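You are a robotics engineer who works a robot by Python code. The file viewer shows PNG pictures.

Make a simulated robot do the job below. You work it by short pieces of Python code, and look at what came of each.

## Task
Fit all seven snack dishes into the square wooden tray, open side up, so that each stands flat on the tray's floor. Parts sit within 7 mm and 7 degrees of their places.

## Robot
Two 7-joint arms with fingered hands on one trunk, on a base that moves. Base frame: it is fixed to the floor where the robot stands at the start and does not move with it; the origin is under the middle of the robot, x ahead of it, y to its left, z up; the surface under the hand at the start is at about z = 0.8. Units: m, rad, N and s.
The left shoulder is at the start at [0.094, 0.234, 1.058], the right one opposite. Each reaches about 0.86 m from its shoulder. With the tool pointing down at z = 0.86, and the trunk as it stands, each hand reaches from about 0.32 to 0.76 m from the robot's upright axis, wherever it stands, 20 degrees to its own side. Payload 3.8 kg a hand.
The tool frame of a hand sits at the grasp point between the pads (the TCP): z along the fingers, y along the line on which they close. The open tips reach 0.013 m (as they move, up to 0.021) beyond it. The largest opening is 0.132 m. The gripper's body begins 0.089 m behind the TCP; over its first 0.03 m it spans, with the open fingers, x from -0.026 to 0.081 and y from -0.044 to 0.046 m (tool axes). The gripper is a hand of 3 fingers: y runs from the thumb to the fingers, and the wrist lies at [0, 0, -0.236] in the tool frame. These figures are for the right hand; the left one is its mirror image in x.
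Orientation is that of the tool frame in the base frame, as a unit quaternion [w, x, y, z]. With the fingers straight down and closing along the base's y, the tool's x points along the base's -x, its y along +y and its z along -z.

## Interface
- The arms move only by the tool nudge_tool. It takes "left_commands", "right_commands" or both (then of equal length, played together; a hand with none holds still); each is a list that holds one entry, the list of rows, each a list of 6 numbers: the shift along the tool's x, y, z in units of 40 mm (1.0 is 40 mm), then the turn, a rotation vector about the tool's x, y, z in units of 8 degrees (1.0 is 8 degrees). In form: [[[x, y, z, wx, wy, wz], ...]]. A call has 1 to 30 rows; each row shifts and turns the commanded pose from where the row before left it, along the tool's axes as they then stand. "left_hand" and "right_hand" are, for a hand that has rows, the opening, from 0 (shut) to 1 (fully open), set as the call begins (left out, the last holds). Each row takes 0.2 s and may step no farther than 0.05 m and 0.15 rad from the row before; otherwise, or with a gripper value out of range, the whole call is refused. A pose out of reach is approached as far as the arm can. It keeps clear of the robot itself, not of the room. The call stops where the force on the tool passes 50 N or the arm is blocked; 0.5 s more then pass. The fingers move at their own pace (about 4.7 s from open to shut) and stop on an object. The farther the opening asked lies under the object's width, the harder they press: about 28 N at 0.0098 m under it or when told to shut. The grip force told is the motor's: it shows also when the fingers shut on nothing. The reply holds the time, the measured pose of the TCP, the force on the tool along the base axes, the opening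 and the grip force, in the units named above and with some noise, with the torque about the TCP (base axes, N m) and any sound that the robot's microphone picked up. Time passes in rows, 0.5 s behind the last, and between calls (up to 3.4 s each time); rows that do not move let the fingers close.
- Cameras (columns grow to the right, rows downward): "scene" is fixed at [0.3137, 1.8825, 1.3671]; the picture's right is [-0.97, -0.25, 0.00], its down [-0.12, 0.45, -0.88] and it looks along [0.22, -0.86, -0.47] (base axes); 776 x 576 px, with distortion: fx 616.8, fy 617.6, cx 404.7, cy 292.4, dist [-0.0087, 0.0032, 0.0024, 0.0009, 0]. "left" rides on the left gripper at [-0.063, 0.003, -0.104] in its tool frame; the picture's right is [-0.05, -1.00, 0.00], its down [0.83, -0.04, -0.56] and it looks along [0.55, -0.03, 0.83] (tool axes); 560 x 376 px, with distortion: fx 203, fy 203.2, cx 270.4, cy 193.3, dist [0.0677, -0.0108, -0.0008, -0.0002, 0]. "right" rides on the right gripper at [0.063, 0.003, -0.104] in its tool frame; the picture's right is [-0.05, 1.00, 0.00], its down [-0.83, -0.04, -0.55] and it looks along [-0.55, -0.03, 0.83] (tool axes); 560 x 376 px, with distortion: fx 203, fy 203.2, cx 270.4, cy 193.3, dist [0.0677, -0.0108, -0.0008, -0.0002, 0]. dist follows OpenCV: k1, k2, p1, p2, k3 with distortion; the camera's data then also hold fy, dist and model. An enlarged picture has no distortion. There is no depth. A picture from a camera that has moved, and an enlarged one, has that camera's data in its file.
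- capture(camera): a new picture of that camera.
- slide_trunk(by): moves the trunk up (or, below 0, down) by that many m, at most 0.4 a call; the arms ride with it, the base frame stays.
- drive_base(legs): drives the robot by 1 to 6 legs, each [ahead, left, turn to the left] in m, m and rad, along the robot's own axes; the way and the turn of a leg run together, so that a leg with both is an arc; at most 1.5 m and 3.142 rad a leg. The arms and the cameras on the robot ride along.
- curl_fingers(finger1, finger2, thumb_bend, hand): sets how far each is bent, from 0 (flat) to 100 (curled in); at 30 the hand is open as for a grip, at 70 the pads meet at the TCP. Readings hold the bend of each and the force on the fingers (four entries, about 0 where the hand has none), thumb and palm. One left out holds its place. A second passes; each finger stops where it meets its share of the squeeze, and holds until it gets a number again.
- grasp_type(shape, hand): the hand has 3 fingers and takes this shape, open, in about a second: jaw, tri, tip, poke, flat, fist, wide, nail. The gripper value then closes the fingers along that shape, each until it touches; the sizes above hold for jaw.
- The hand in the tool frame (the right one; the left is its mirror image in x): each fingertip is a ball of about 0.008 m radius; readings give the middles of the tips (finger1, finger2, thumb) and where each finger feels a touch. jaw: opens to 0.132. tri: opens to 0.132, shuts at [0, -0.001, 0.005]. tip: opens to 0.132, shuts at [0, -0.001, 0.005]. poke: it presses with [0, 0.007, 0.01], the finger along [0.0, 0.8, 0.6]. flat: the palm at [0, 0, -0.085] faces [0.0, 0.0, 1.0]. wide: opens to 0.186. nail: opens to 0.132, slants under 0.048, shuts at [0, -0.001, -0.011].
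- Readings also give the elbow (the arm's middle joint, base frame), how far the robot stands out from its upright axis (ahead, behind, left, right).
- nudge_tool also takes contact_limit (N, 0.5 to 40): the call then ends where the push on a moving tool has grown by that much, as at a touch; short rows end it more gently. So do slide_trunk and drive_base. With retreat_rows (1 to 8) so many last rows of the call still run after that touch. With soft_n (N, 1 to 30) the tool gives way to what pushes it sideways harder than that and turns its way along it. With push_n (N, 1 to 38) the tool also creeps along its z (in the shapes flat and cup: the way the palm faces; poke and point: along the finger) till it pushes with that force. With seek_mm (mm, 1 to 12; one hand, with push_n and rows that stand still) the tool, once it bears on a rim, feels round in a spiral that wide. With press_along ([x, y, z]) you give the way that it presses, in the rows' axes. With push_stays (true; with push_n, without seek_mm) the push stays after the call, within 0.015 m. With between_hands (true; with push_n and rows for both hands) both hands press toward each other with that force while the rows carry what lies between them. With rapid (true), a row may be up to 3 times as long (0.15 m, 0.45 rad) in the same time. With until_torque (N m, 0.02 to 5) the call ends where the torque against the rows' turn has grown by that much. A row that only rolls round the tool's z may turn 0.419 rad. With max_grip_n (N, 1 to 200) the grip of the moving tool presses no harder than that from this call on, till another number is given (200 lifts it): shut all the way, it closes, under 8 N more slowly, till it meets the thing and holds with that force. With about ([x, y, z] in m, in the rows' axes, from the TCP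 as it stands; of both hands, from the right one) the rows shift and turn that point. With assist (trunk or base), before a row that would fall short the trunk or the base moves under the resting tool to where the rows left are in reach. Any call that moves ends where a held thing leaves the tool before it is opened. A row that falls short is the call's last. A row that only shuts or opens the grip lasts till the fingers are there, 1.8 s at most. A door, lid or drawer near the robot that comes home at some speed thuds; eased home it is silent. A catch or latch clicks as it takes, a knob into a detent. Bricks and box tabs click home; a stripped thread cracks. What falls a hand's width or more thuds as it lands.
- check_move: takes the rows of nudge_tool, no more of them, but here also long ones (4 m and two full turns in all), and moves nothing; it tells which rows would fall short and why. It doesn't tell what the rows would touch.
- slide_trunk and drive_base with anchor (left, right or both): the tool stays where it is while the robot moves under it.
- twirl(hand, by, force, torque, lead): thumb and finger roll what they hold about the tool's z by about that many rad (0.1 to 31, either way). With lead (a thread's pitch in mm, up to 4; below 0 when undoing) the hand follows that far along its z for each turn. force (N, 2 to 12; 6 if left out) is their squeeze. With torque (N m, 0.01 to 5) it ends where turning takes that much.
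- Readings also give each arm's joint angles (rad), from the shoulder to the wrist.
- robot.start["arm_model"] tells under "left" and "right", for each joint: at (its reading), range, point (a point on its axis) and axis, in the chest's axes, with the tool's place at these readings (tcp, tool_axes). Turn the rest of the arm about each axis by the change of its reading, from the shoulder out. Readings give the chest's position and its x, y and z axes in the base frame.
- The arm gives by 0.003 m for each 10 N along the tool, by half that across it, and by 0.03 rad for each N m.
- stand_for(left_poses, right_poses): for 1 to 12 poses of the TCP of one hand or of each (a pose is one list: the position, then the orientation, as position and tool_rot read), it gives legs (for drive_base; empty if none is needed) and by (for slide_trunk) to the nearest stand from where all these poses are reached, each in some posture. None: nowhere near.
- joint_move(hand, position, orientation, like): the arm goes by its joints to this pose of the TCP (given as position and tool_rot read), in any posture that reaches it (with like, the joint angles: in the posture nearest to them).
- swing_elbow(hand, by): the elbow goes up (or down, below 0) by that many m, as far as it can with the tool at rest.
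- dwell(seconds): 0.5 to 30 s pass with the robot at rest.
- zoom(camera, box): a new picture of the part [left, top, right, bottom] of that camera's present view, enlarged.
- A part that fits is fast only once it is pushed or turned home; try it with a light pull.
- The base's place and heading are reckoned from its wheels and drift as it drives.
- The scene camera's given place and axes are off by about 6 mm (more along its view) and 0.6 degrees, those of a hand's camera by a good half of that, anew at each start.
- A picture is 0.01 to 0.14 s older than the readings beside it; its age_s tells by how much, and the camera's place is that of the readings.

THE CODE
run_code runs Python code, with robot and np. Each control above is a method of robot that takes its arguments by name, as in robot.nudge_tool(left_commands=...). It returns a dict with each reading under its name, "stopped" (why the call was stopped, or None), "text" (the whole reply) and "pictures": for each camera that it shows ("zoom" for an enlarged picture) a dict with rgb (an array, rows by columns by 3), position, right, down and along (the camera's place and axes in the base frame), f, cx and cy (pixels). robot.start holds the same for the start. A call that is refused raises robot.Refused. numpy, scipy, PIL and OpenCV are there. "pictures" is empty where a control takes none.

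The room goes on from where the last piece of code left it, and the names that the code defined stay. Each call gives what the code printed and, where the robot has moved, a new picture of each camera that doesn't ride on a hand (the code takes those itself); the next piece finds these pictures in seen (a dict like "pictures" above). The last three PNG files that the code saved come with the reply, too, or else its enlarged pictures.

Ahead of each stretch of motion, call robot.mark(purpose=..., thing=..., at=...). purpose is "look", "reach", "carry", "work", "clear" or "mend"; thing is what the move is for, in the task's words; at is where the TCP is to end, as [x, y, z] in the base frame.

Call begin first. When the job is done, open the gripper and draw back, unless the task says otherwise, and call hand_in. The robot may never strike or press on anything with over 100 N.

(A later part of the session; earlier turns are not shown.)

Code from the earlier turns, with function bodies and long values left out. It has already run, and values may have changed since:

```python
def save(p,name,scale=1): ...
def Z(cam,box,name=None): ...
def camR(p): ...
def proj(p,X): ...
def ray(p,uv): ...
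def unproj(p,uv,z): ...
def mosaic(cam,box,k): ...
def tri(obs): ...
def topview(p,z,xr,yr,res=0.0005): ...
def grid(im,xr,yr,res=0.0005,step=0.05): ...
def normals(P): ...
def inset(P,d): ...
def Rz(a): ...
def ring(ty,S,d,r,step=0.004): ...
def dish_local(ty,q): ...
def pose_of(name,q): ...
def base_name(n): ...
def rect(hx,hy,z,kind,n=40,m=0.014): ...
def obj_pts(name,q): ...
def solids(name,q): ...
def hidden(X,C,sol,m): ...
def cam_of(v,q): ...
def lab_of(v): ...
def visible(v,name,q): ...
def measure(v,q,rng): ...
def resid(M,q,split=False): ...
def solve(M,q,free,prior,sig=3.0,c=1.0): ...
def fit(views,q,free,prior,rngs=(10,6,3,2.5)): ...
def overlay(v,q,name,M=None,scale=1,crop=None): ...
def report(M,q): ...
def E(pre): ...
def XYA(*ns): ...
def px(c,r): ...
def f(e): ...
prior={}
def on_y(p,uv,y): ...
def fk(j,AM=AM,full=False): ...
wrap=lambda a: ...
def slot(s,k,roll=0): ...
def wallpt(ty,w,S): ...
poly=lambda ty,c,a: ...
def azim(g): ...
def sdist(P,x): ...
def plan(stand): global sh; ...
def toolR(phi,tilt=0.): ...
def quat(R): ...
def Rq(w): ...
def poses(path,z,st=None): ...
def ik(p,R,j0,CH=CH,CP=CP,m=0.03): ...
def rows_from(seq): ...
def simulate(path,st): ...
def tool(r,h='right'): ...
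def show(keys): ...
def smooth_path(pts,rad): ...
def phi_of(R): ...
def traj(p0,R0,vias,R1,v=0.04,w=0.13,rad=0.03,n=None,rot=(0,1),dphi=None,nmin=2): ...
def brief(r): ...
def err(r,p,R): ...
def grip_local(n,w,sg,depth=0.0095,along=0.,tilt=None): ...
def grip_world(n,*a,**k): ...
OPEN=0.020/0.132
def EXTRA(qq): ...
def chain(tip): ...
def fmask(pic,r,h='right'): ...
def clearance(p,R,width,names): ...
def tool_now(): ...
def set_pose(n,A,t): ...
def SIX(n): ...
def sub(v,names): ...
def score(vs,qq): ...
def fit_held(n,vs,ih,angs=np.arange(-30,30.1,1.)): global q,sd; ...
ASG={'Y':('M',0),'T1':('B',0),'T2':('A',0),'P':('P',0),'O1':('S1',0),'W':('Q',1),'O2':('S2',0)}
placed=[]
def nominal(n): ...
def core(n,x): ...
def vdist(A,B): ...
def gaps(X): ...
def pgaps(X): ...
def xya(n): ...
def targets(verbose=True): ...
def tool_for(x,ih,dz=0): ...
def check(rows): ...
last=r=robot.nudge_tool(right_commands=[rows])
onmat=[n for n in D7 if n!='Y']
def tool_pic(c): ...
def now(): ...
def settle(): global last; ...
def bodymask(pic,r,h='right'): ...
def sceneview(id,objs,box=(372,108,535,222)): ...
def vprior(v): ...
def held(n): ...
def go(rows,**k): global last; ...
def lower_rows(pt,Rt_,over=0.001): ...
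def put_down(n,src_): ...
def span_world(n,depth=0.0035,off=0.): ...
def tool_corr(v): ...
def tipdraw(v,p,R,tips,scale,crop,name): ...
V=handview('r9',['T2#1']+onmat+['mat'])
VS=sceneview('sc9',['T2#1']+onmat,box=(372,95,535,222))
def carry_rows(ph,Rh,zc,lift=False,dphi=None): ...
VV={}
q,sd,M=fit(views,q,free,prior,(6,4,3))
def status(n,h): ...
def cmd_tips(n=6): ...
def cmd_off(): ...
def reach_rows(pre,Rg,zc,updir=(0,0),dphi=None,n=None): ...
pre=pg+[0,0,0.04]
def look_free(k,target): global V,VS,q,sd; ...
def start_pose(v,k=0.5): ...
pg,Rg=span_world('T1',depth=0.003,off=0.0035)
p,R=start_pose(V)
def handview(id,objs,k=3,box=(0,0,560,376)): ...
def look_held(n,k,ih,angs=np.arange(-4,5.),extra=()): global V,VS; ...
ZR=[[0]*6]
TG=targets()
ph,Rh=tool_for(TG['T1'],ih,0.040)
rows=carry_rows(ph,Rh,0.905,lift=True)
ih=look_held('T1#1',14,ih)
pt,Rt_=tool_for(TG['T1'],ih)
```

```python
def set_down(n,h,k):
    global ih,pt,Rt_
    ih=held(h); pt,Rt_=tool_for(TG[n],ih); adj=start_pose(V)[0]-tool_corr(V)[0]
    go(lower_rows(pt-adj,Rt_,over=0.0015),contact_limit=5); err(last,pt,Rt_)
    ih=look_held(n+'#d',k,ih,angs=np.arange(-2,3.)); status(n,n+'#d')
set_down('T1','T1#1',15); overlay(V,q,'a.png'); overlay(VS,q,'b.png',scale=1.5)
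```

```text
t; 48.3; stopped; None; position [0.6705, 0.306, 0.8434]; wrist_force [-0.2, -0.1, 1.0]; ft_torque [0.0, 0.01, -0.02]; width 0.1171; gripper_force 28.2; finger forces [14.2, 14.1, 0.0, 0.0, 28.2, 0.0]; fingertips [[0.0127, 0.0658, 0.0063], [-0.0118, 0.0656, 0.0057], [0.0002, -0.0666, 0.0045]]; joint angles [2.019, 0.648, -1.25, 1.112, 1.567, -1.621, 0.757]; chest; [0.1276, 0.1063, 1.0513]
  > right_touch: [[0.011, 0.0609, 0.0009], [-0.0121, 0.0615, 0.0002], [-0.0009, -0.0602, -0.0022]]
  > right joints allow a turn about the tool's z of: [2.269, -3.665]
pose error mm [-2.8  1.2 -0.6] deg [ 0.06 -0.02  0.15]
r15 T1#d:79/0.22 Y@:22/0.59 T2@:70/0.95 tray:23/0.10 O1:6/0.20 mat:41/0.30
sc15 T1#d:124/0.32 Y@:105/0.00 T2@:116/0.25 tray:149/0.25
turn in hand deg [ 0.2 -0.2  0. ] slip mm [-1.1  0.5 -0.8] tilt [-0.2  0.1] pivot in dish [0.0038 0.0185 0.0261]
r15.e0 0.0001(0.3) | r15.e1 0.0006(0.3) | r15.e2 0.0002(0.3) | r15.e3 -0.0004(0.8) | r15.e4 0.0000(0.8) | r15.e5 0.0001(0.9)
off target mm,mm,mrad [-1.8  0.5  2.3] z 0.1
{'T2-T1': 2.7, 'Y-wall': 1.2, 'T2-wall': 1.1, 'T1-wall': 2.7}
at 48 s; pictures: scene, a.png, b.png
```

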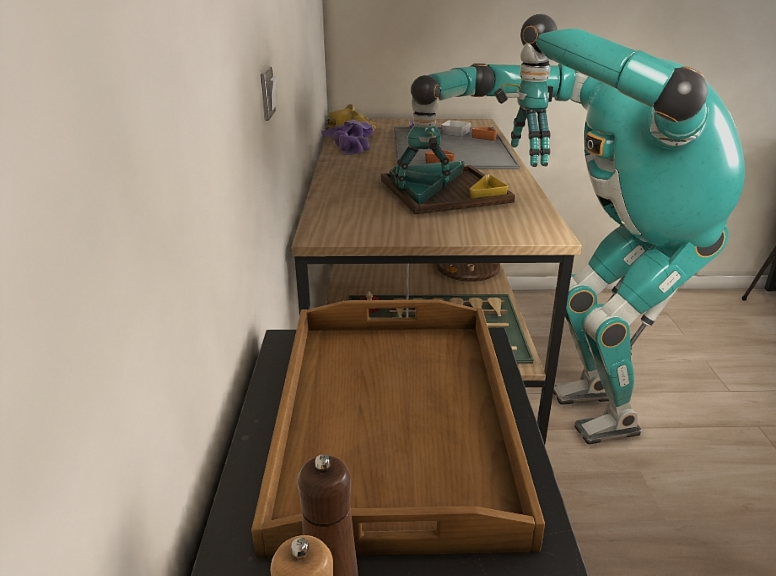

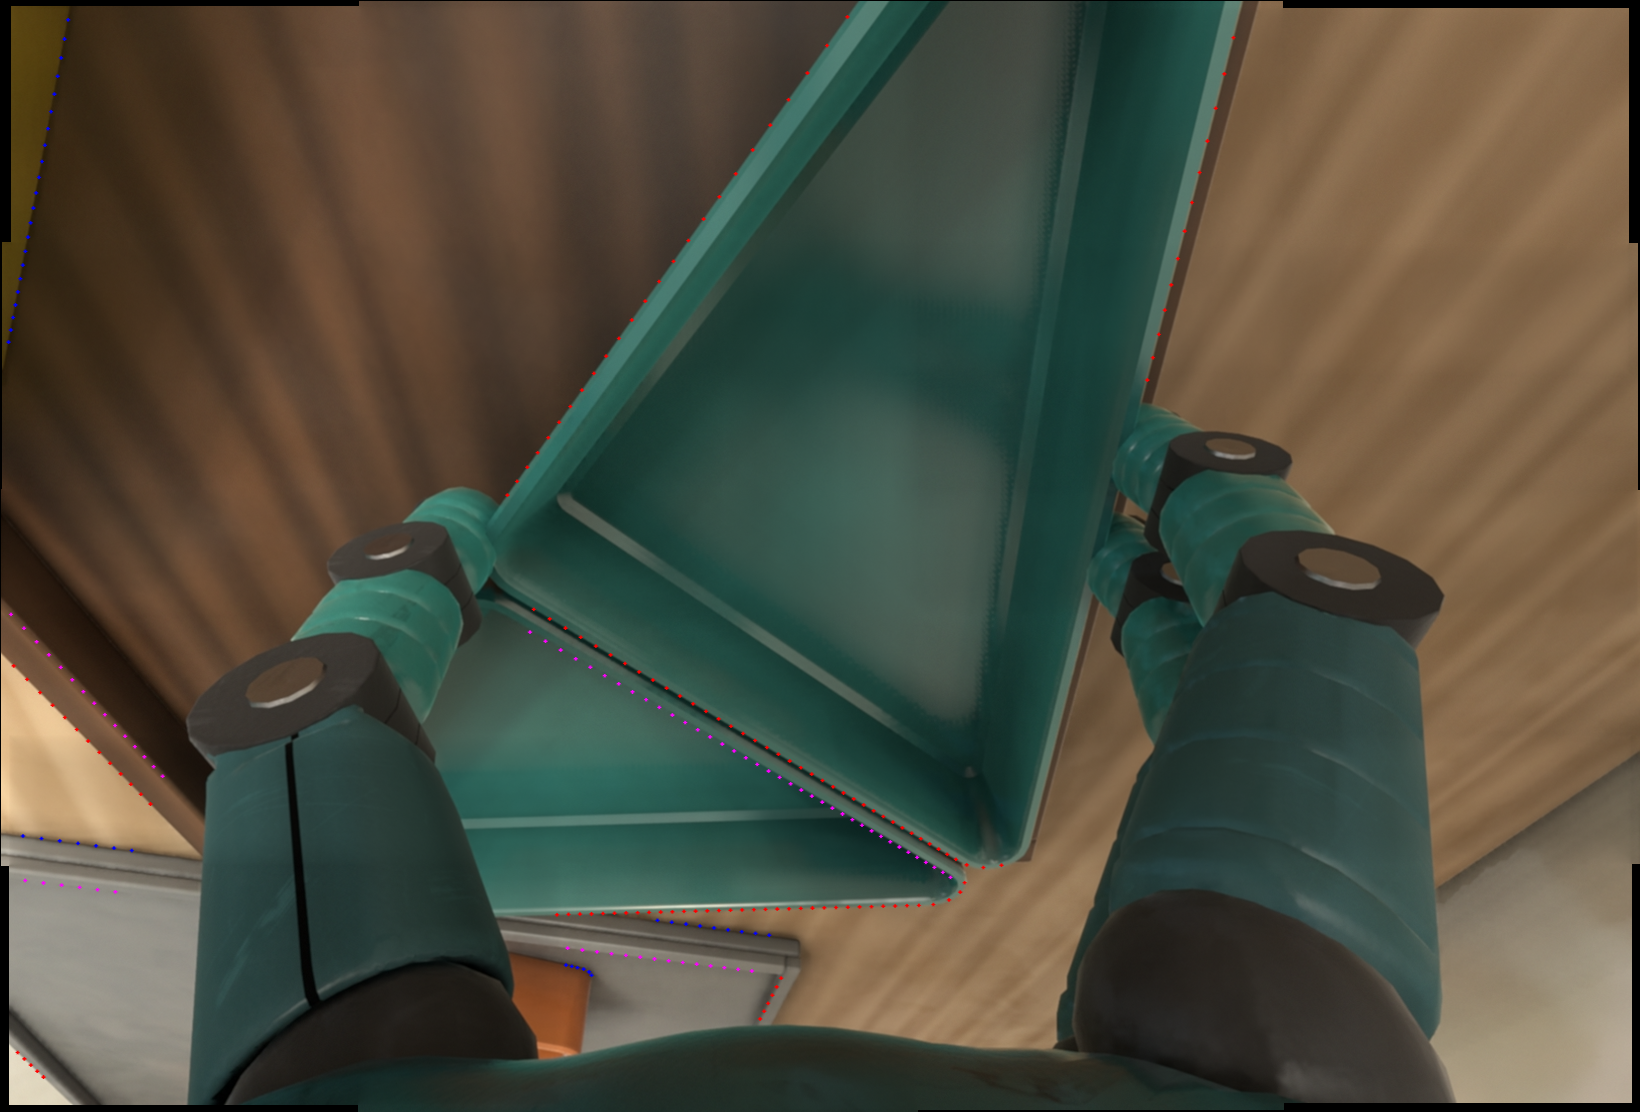

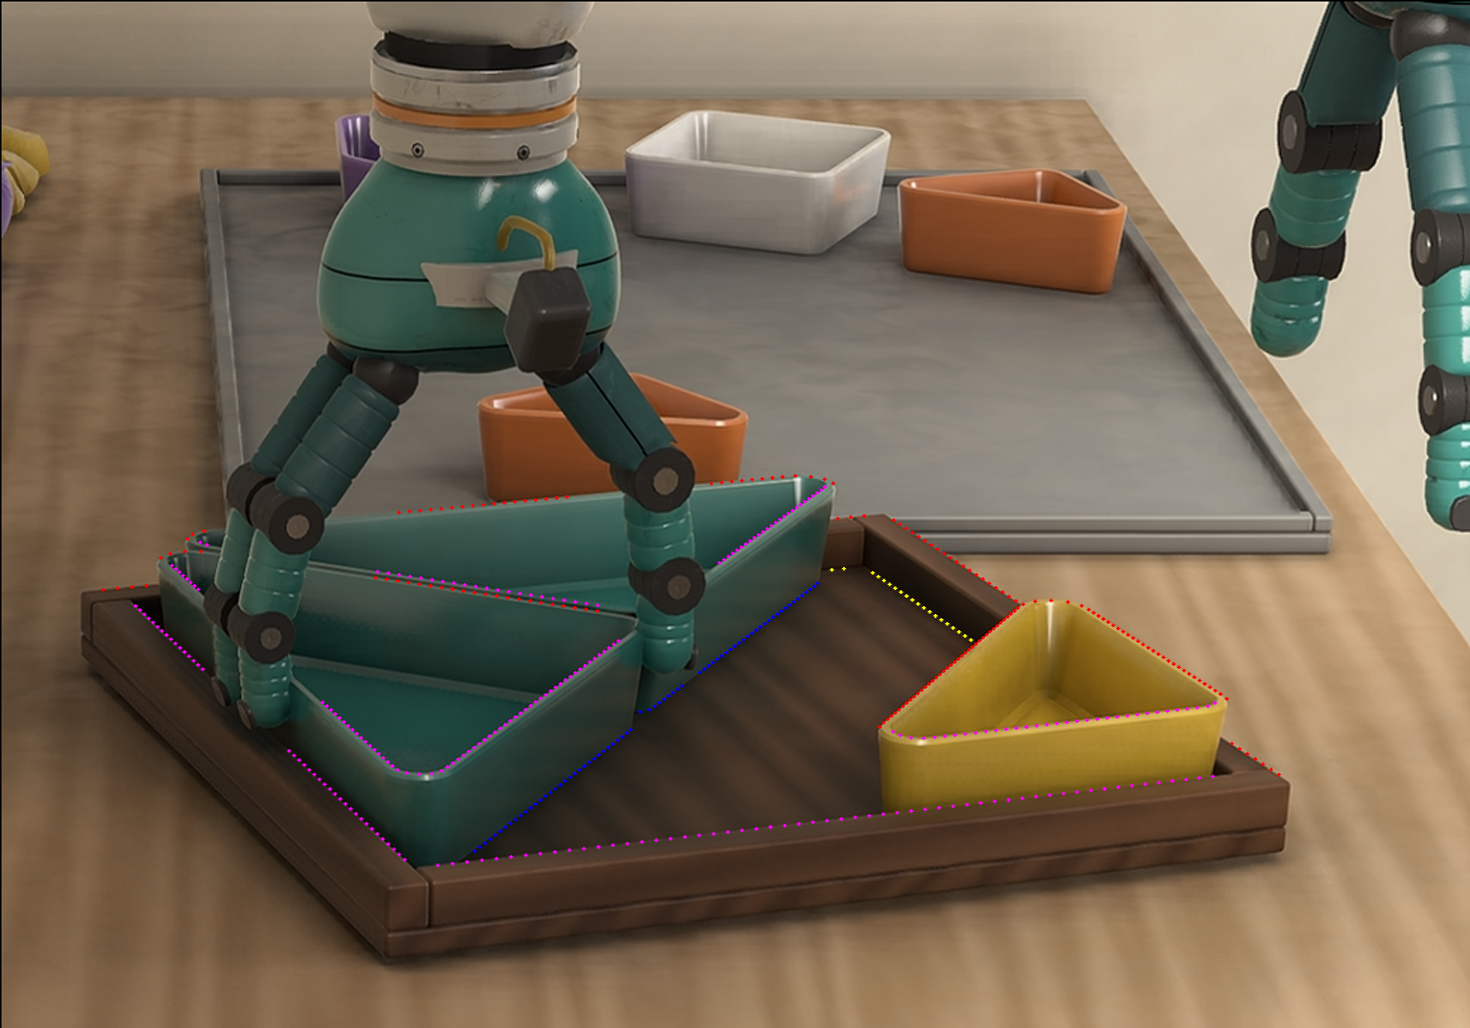

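```python
def ease(n,d,da=0.):
    p,R=tool(last); go(rows_from([(p,R),(p+d,Rz(da)@R)]))
p0=tool(last)[0]; ease('T1',np.array([0.0021,-0.0004,0.0002]))
ih=look_held('T1#d',16,ih,angs=[0]); status('T1','T1#d')
assert np.linalg.norm((xya('T1#d')-TG['T1'])[:2])<0.0013
put_down('T1','T1#d')
p,R=tool(last); robot.mark(purpose='clear',thing='second large teal snack dish',at=(p+[0,0,0.04]).tolist())
go(ZR*3+traj(p,R,[p+[0,0,0.04]],R,n=3),right_hand=1.0)
TG=targets()
for n in onmat: q[n+'@.x'],q[n+'@.y'],q[n+'@.a']=TG[n]
PL=[x+'@' for x in placed]
for al in (-0.03,0.02,0.025,0.03,0.035):
    a,b=grip_world('P@',0,1,depth=0.005,along=al,tilt=np.radians(8)); print(al,a.round(3),np.degrees(phi_of(b)),clearance(a,b,0.02,PL+['P@','tray']))
GR={'P':dict(w=0,sg=1,depth=0.0055,along=0.03,tilt=np.radians(8))}
pg,Rg=grip_world('P',**GR['P']); pre=pg-Rg[:,2]*0.042; print(pg,np.degrees(phi_of(Rg)),clearance(pg,Rg,0.02,onmat))
p,R=tool(last); rows=traj(p,R,[np.r_[p[:2]+(pre-p)[:2]*0.1,0.90],np.r_[pre[:2]+(p-pre)[:2]*0.03,0.90],pre],Rg,n=20,v=0.045); print(len(rows)); check(rows+traj(pre,Rg,[pg],Rg))
```

```text
t; 48.8; stopped; None; position [0.6709, 0.3059, 0.8432]; wrist_force [-2.5, 0.5, 1.7]; ft_torque [0.03, -0.02, 0.01]; width 0.1169; gripper_force 28.9; finger forces [13.8, 13.7, 0.0, 0.0, 28.9, 0.0]; fingertips [[0.012, 0.0648, 0.0062], [-0.0118, 0.0656, 0.0057], [0.0002, -0.0666, 0.0045]]; joint angles [2.018, 0.646, -1.25, 1.105, 1.567, -1.621, 0.749]; chest; [0.1272, 0.1063, 1.0513]
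  > right_touch: [[0.0116, 0.061, 0.001], [-0.0119, 0.0614, -0.0001], [-0.001, -0.0609, -0.0015]]
  > right joints allow a turn about the tool's z of: [2.269, -3.665]
r16 T1#d:78/0.22 Y@:16/0.71 T2@:67/0.56 tray:24/1.22 O1:5/1.14 mat:40/0.47
sc16 T1#d:123/0.26 Y@:105/0.00 T2@:123/0.25 tray:149/0.25
turn in hand deg [-0.1  0.1 -0. ] slip mm [ 0.9 -0.3  0.2] tilt [-0.2  0.1] pivot in dish [0.0029 0.0182 0.0263]
r16.e0 0.0000(0.3) | r16.e1 -0.0002(0.3) | r16.e2 -0.0000(0.3) | r16.e3 0.0007(0.8) | r16.e4 0.0003(0.9) | r16.e5 0.0001(0.9)
off target mm,mm,mrad [-1.  -0.4  3.1] z -0.2
{'T2-T1': 2.0, 'Y-wall': 1.2, 'T2-wall': 1.1, 'T1-wall': 2.4}
t; 51.6; stopped; None; position [0.6719, 0.3055, 0.8833]; wrist_force [0.3, 0.0, -0.5]; ft_torque [0.0, 0.05, 0.0]; width 0.132; gripper_force 0.0; finger forces [0.1, 0.0, 0.1, 0.0, 0.0, 0.0]; fingertips [[0.0117, 0.0743, 0.0054], [-0.0121, 0.0737, 0.0069], [0.0002, -0.0762, 0.0036]]; joint angles [2.073, 0.651, -1.218, 1.082, 1.587, -1.688, 0.74]; chest; [0.1277, 0.1063, 1.0512]
  > right joints allow a turn about the tool's z of: [2.269, -3.665]
{'Y-W': 2.4, 'Y-P': 2.7, 'T2-T1': 2.0, 'T2-O1': 2.8, 'T2-P': 3.0, 'T1-O2': 2.8, 'T1-W': 2.6, 'O1-W': 2.8, 'O1-P': 2.6, 'O2-W': 2.8, 'Y-wall': 1.2, 'T2-wall': 1.1, 'T1-wall': 2.4, 'O2-wall': 1.8, 'W-wall': 7.7, 'P-wall': 1.9}
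-0.03 [0.513 0.188 0.84 ] -145.60040591153196 {'Y@': 15.5, 'T2@': 62.6, 'T1@': 94.6, 'P@': 6.1, 'tray': 0.5}
0.02 [0.541 0.147 0.84 ] -145.60040591153196 {'Y@': 57.1, 'T2@': 28.7, 'T1@': 106.1, 'P@': 11.3, 'tray': 0.5}
0.025 [0.544 0.143 0.84 ] -145.60040591153196 {'Y@': 61.8, 'T2@': 25.4, 'T1@': 108.2, 'P@': 11.3, 'tray': 0.5}
0.03 [0.546 0.139 0.84 ] -145.60040591153196 {'Y@': 66.5, 'T2@': 22.0, 'T1@': 110.5, 'P@': 11.3, 'tray': 0.5}
0.035 [0.549 0.135 0.84 ] -145.60040591153196 {'Y@': 71.2, 'T2@': 18.7, 'T1@': 112.9, 'P@': 11.3, 'tray': 0.5}
[ 0.8069987  -0.27371038  0.8368095 ] 61.62966914444392 {'O1': 235.8, 'O2': 145.0, 'W': 50.8, 'P': 11.4}
20
at 52 s; pictures: scene, 494_zoom.png, 495_zoom.png, 496_zoom.png
```

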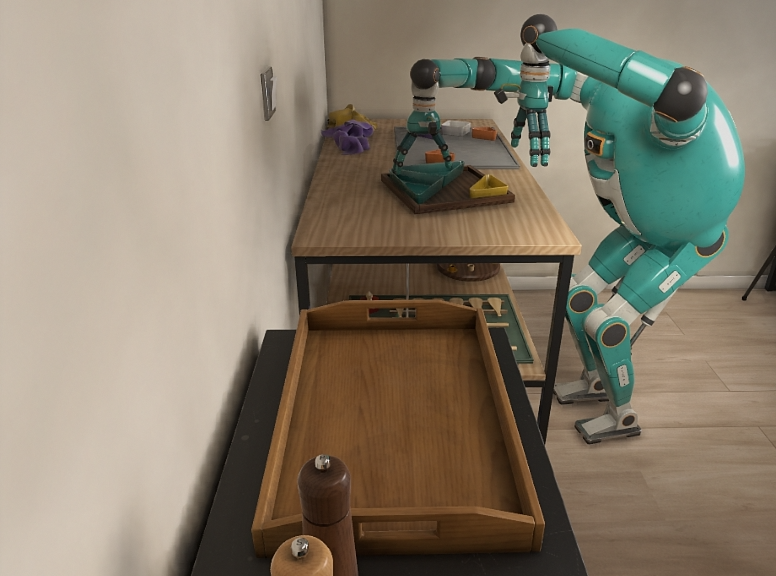

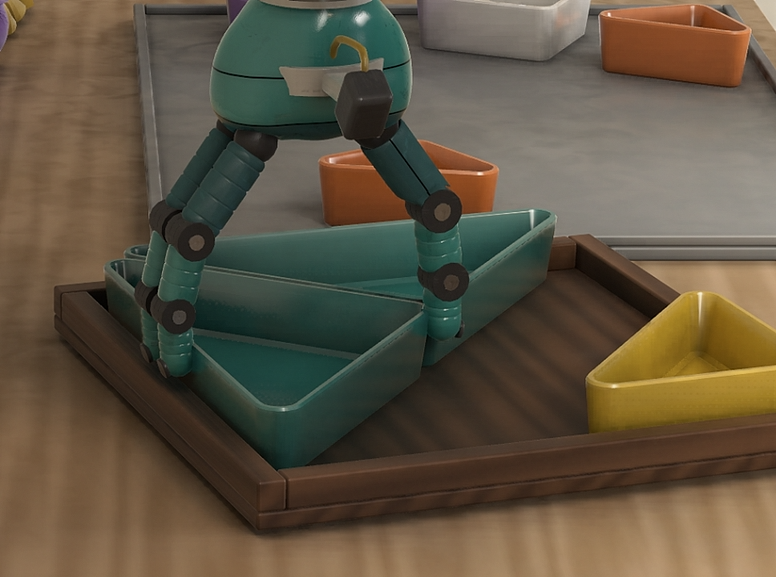

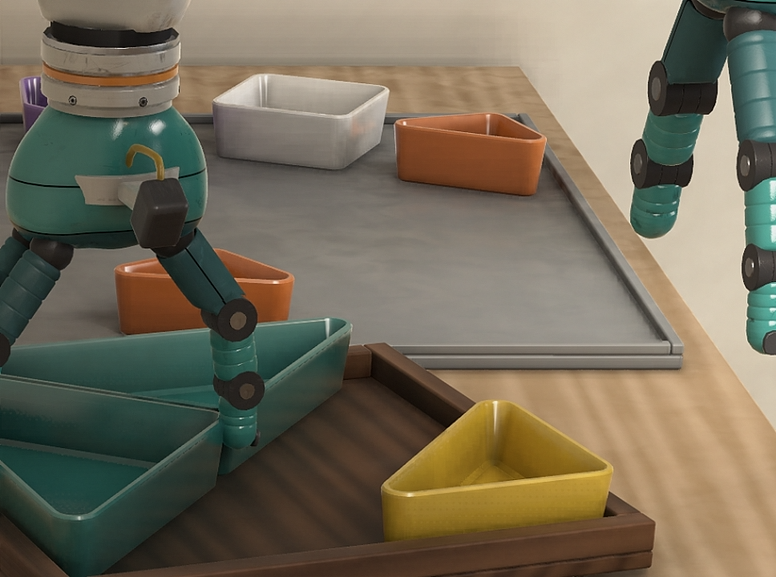

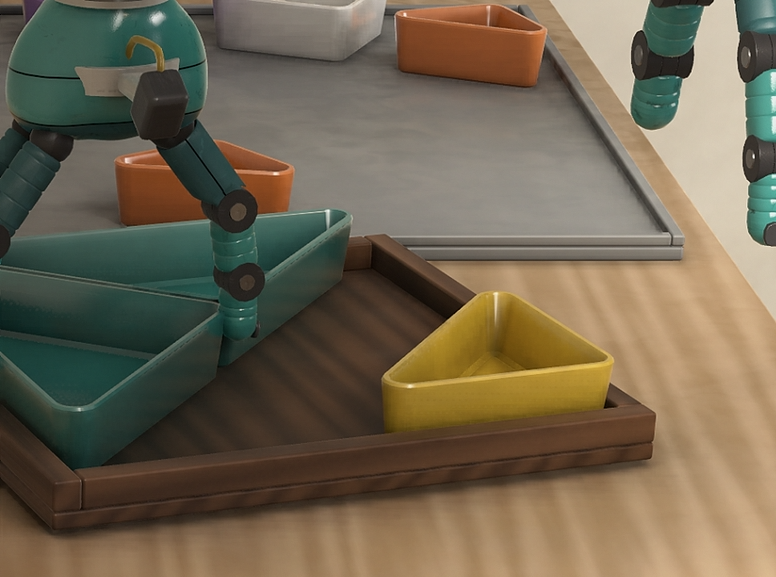

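```python
ASG['P']=('P',2); TG=targets(False)
for n in onmat: q[n+'@.x'],q[n+'@.y'],q[n+'@.a']=TG[n]
for al in (0.02,0.025,0.03,0.035):
    a,b=grip_world('P@',0,1,depth=0.0055,along=al,tilt=np.radians(8)); cl=clearance(a,b,0.02,PL+['P@','tray']); print(al,a.round(3),np.degrees(phi_of(b)),cl)
    if al==0.03: assert min(cl.values())>5
robot.mark(purpose='reach',thing='purple snack dish',at=pg.tolist())
go(rows,right_hand=OPEN); err(last,pre,Rg); print('commanded - actual',cmd_off()*1000)
look_free(17,'P'); overlay(V,q,'a.png',scale=0.7); overlay(VS,q,'b.png',scale=1.5)
```

```text
0.02 [0.567 0.213 0.84 ] 34.399594750626264 {'Y@': 29.7, 'T2@': 2.3, 'T1@': 30.0, 'P@': 11.4, 'tray': 34.9}
0.025 [0.564 0.218 0.84 ] 34.399594750626264 {'Y@': 25.6, 'T2@': 5.3, 'T1@': 30.1, 'P@': 11.4, 'tray': 34.9}
0.03 [0.561 0.222 0.84 ] 34.399594750626264 {'Y@': 21.8, 'T2@': 8.4, 'T1@': 30.9, 'P@': 11.4, 'tray': 34.8}
0.035 [0.559 0.226 0.84 ] 34.399594750626264 {'Y@': 18.3, 'T2@': 11.7, 'T1@': 31.3, 'P@': 11.4, 'tray': 34.8}
t; 56.1; stopped; None; position [0.8141, -0.2694, 0.8782]; wrist_force [-0.1, 0.6, 0.0]; ft_torque [0.0, 0.01, 0.01]; width 0.0217; gripper_force 0.1; finger forces [0.0, 0.0, 0.0, 0.0, 0.0, 0.0]; fingertips [[0.0111, 0.0188, 0.0052], [-0.0118, 0.0184, 0.0048], [-0.0003, -0.0186, 0.0041]]; joint angles [1.695, 1.588, -1.166, 0.918, 1.607, -1.707, -0.887]; chest; [0.1277, 0.1058, 1.05]
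  > right joints allow a turn about the tool's z of: [3.84, -2.094]
pose error mm [ 4.2 -1.6  0.9] deg [ 0.09 -0.14  0.48]
commanded - actual [-0.56235383  1.29172315 -0.21599326]
r17 W:81/0.27 P:82/0.31 mat:36/0.72
sc17 O1:79/0.25 O2:110/0.50 W:128/0.50 P:105/0.50 Y@:105/0.00 T2@:185/0.25 T1@:177/0.45 tray:166/0.25
r17.e0 0.0001(0.3) | r17.e1 -0.0007(0.2) | r17.e2 0.0003(0.3) | r17.e3 0.0005(0.9) | r17.e4 0.0002(0.9) | r17.e5 0.0001(0.9)
['P.x', 'P.y', 'P.a', 'T1@.x', 'T1@.y', 'T1@.a'] [ 0.2  0.1  2.3  0.7  0.4 -0.3]
at 56 s; pictures: scene, a.png, b.png
```

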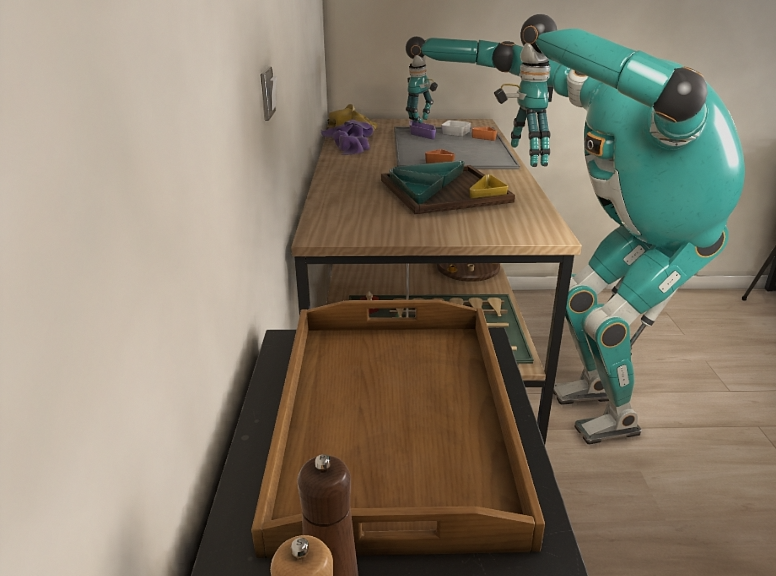

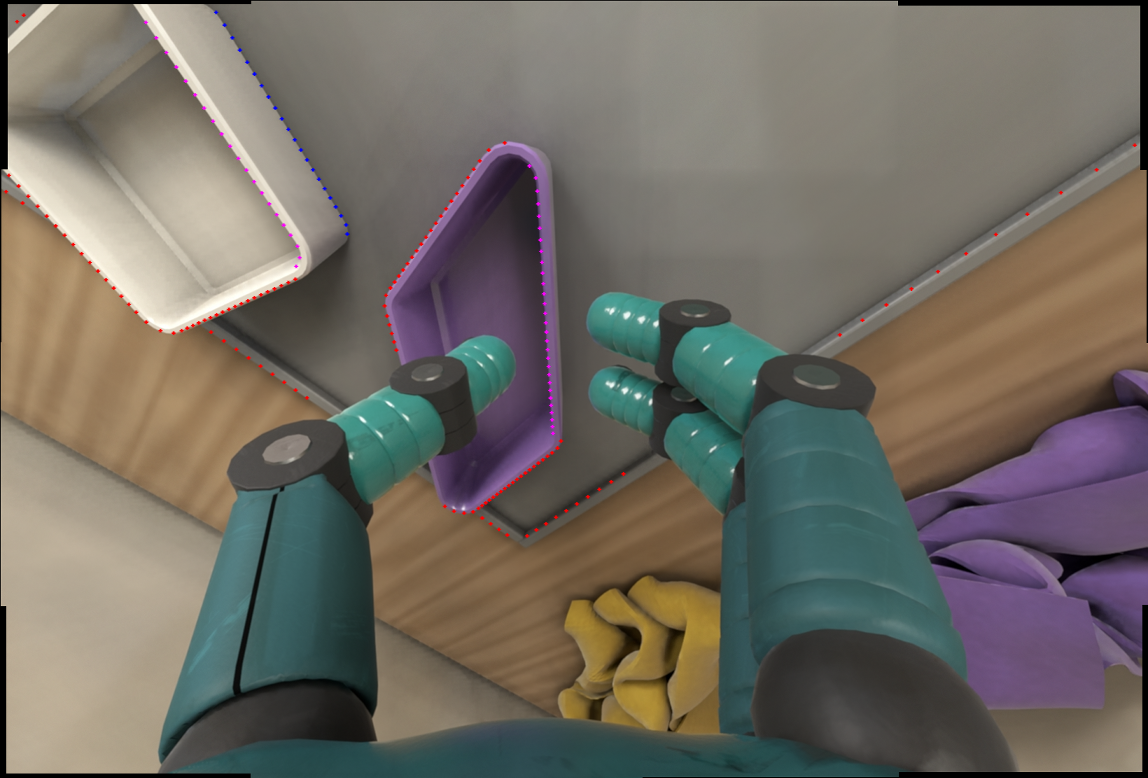

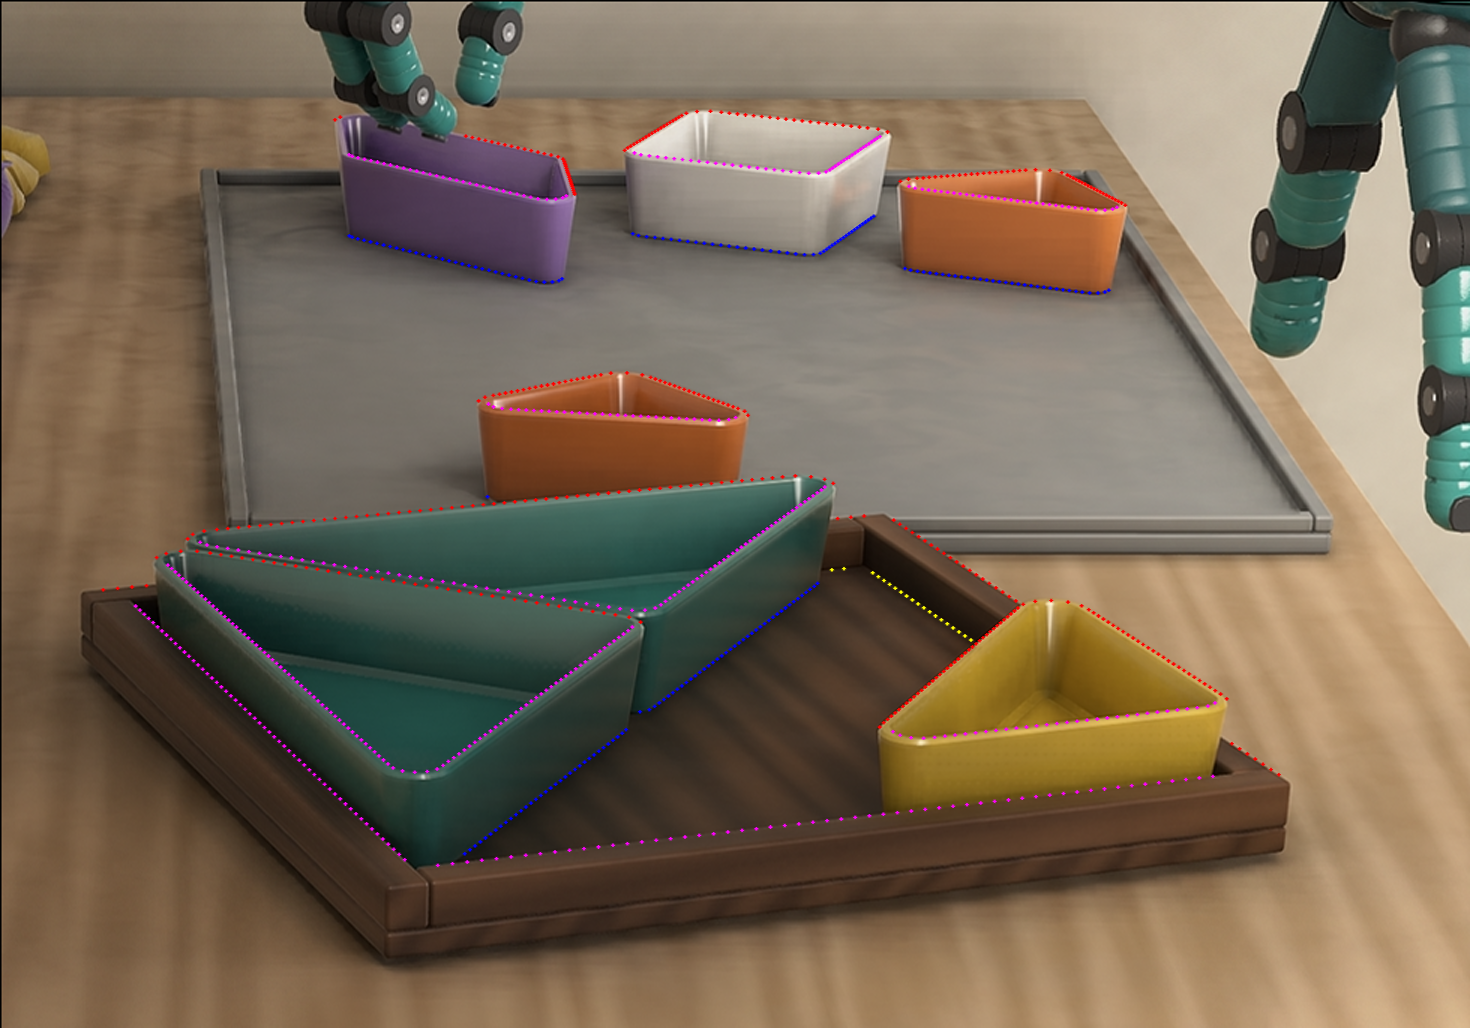

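```python
NAMES={'P':'purple snack dish','O1':'small orange snack dish','O2':'second small orange snack dish','W':'white square snack dish'}
def pick_and_carry(n,k,dz=0.043):
    global ih,TG,pg,Rg
    pg,Rg=grip_world(n,**GR[n]); p,R=start_pose(V)
    go(traj(p,R,[pg-Rg[:,2]*0.025,pg],Rg,n=5,rot=(0,0.5))); err(last,pg,Rg)
    assert last['stopped'] is None and np.linalg.norm(tool(last)[0]-pg)<0.0035 and max(last['right_finger forces'])<1
    go(ZR,right_hand=0); assert last['right_finger forces'][4]>15
    ih=held(n); onmat.remove(n); ih=look_held(n+'#0',k,ih,np.arange(-6,7.))
    assert np.hypot(q[n+'#0.rx'],q[n+'#0.ry'])<0.15
    TG=targets(); robot.mark(purpose='carry',thing=NAMES[n],at=tool_for(TG[n],ih)[0].tolist())
    ph,Rh=tool_for(TG[n],ih,dz); rows=carry_rows(ph,Rh,0.903,lift=True); print(len(rows)); check(rows)
    go(rows+ZR); err(last,ph,Rh); print('commanded - actual',cmd_off()*1000)
    ih=look_held(n+'#1',k+1,ih,np.arange(-14,15.)); status(n,n+'#1'); overlay(V,q,'a.png'); overlay(VS,q,'b.png',scale=1.5)
    a,b=tool_for(TG[n],ih); print(clearance(a,b,0.02,[x+'@' for x in placed]+['tray']))
GR['P']['along']=0.032
pick_and_carry('P',18)
```

```text
t; 57.4; stopped; None; position [0.8038, -0.2718, 0.8362]; wrist_force [0.5, 0.0, 0.3]; ft_torque [0.0, 0.02, -0.03]; width 0.0217; gripper_force 0.1; finger forces [0.0, 0.0, 0.0, 0.0, 0.0, 0.0]; fingertips [[0.0111, 0.0188, 0.0052], [-0.0118, 0.0184, 0.0048], [-0.0003, -0.0186, 0.0041]]; joint angles [1.613, 1.618, -1.227, 1.004, 1.682, -1.588, -0.838]; chest; [0.1284, 0.1054, 1.0506]
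  > right joints allow a turn about the tool's z of: [3.84, -2.094]
pose error mm [-0.6 -0.5 -0.2] deg [-0.02  0.02 -0.28]
t; 59.0; stopped; None; position [0.8039, -0.2719, 0.836]; wrist_force [-0.1, -0.5, -1.0]; ft_torque [-0.01, -0.06, 0.04]; width 0.0007; gripper_force 28.1; finger forces [11.8, 13.6, 0.0, 0.1, 24.8, 0.0]; fingertips [[0.012, 0.0061, 0.0042], [-0.0118, 0.0069, 0.0051], [0.0, -0.008, 0.0029]]; joint angles [1.611, 1.618, -1.227, 1.004, 1.682, -1.587, -0.84]; chest; [0.1284, 0.1054, 1.0506]
  > right_touch: [[0.0114, 0.0011, 0.0047], [-0.0125, 0.0002, 0.0044], [0.0, -0.0027, 0.0034]]
  > right joints allow a turn about the tool's z of: [3.84, -2.094]
r18 P#0:75/0.30 W:67/0.56 mat:25/0.27
sc18 P#0:64/0.25 Y@:105/0.00 T2@:185/0.25 T1@:177/0.50 tray:166/0.25
turn in hand deg [ 0.3  0.5 -0. ] slip mm [-0.2 -0.8 -0.2] tilt [0.  0.6] pivot in dish [ 0.0322 -0.0295  0.0226]
r18.e0 -0.0001(0.3) | r18.e1 0.0002(0.2) | r18.e2 0.0000(0.3) | r18.e3 0.0000(0.9) | r18.e4 0.0001(0.9) | r18.e5 -0.0001(0.9)
{'Y-W': 2.7, 'Y-P': 2.7, 'T2-T1': 2.5, 'T2-O1': 2.9, 'T2-P': 3.0, 'T1-O2': 2.9, 'T1-W': 3.0, 'O1-W': 2.9, 'O1-P': 2.7, 'O2-W': 2.9, 'Y-wall': 1.2, 'T2-wall': 1.1, 'T1-wall': 1.7, 'O2-wall': 1.9, 'W-wall': 7.7, 'P-wall': 1.9}
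22
t; 63.8; stopped; None; position [0.559, 0.2237, 0.882]; wrist_force [-0.2, 0.2, -1.2]; ft_torque [0.06, 0.01, -0.05]; width 0.0007; gripper_force 28.6; finger forces [12.5, 13.0, 0.1, 0.0, 25.3, 0.0]; fingertips [[0.012, 0.0061, 0.0042], [-0.0118, 0.0069, 0.0051], [0.0, -0.008, 0.0029]]; joint angles [2.009, 0.887, -1.194, 1.674, 1.78, -1.744, 1.114]; chest; [0.1285, 0.1054, 1.0506]
  > right_touch: [[0.0113, 0.0008, 0.0046], [-0.0118, 0.0018, 0.0053], [0.0, -0.0016, 0.0031]]
  > right joints allow a turn about the tool's z of: [1.92, -4.014]
pose error mm [ 0.3 -0.8  0.1] deg [-0.23  0.3  -0.04]
commanded - actual [0.20629118 1.81291588 0.66836184]
r19 P#1:76/0.24 Y@:36/0.71 T2@:23/0.68 T1@:61/0.71 tray:3/0.32 O1:110/0.68 mat:27/0.45
sc19 P#1:92/0.30 Y@:105/0.25 T2@:164/0.25 T1@:177/0.50 tray:144/0.25
turn in hand deg [-0.3  2.   0. ] slip mm [ 0.6 -0.5  0.3] tilt [1.6 1.2] pivot in dish [ 0.0316 -0.0301  0.0229]
r19.e0 -0.0006(0.2) | r19.e1 -0.0004(0.3) | r19.e2 -0.0002(0.3) | r19.e3 0.0007(0.8) | r19.e4 -0.0001(0.9) | r19.e5 -0.0002(0.9)
off target mm,mm,mrad [-1.3  0.  -6.2] z 41.8
{'Y-P': 1.5, 'T2-T1': 2.5, 'T2-P': 4.5, 'Y-wall': 1.2, 'T2-wall': 1.1, 'T1-wall': 1.7, 'P-wall': 0.5}
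{'Y@': 20.4, 'T2@': 9.6, 'T1@': 31.2, 'tray': 35.3}
at 64 s; pictures: scene, a.png, b.png
```

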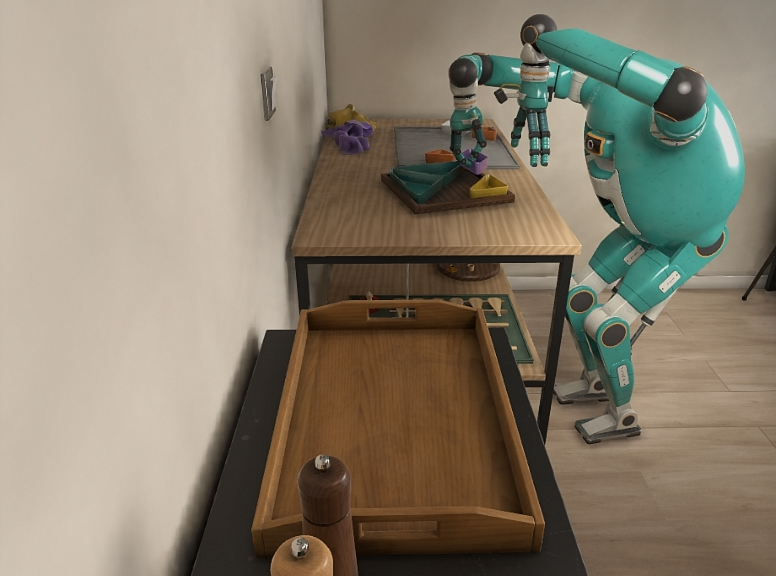

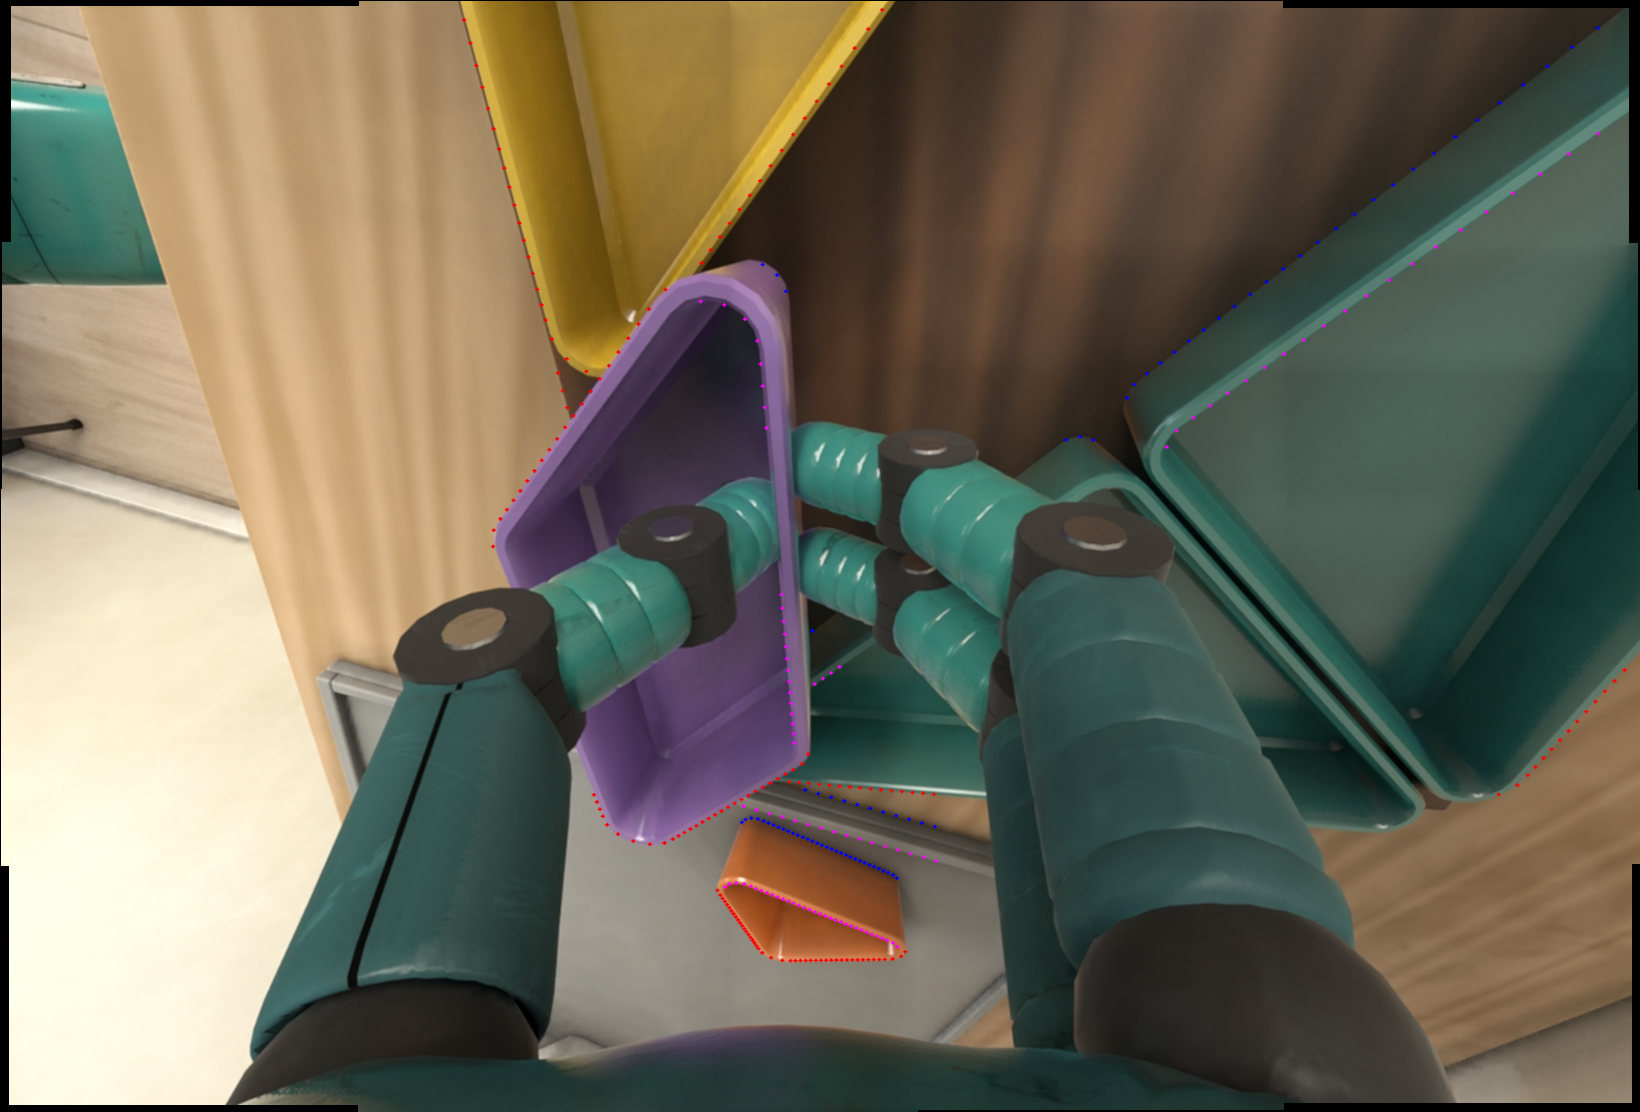

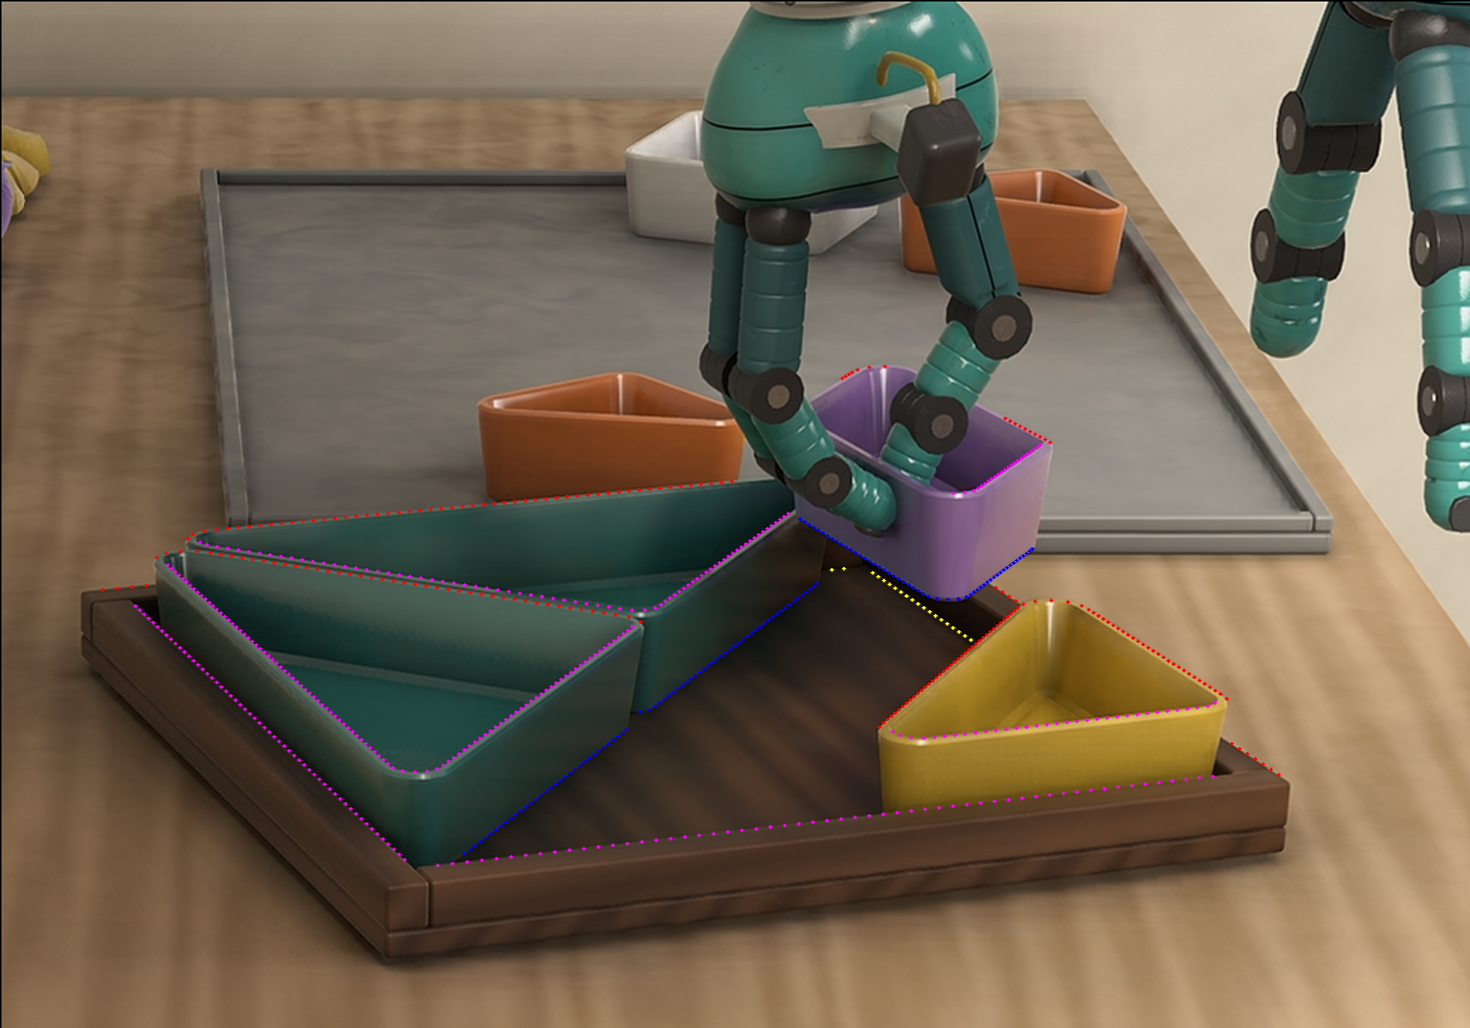

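```python
set_down('P','P#1',20); overlay(V,q,'a.png'); overlay(VS,q,'b.png',scale=1.5); print('commanded - actual',cmd_off()*1000)
```

```text
t; 66.5; stopped; None; position [0.561, 0.2237, 0.8401]; wrist_force [-0.7, -0.7, 1.8]; ft_torque [0.02, 0.04, 0.0]; width 0.0008; gripper_force 28.0; finger forces [12.6, 13.2, 0.0, 0.0, 26.1, 0.1]; fingertips [[0.012, 0.0061, 0.0042], [-0.0118, 0.0069, 0.0051], [0.0, -0.008, 0.0029]]; joint angles [1.967, 0.86, -1.258, 1.682, 1.71, -1.691, 1.117]; chest; [0.1284, 0.1054, 1.0504]
  > right_touch: [[0.012, 0.001, 0.0033], [-0.0124, 0.0016, 0.0048], [0.0004, -0.0023, 0.0028]]
  > right joints allow a turn about the tool's z of: [1.92, -4.014]
pose error mm [-0.7 -0.1  0.1] deg [ 0.05 -0.13 -0.05]
r20 P#d:76/0.24 Y@:19/0.35 T2@:51/0.61 T1@:32/0.40 tray:4/0.06 O1:74/0.17 mat:16/0.16
sc20 P#d:50/0.21 Y@:105/0.00 T2@:120/0.25 T1@:177/0.50 tray:121/0.25
turn in hand deg [ 0.  -0.2  0.1] slip mm [-0.3  0.4  0.1] tilt [-0.1 -0.2] pivot in dish [ 0.0318 -0.0297  0.0231]
r20.e0 -0.0002(0.2) | r20.e1 -0.0002(0.3) | r20.e2 0.0000(0.4) | r20.e3 0.0004(0.8) | r20.e4 -0.0001(0.9) | r20.e5 -0.0001(0.9)
off target mm,mm,mrad [-0.2 -0.1 -1.9] z -0.0
{'Y-P': 2.6, 'T2-T1': 2.5, 'T2-P': 3.3, 'Y-wall': 1.2, 'T2-wall': 1.1, 'T1-wall': 1.7, 'P-wall': 1.6}
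commanded - actual [ 0.21718133  1.0557122  -1.7178049 ]
at 67 s; pictures: scene, a.png, b.png
```

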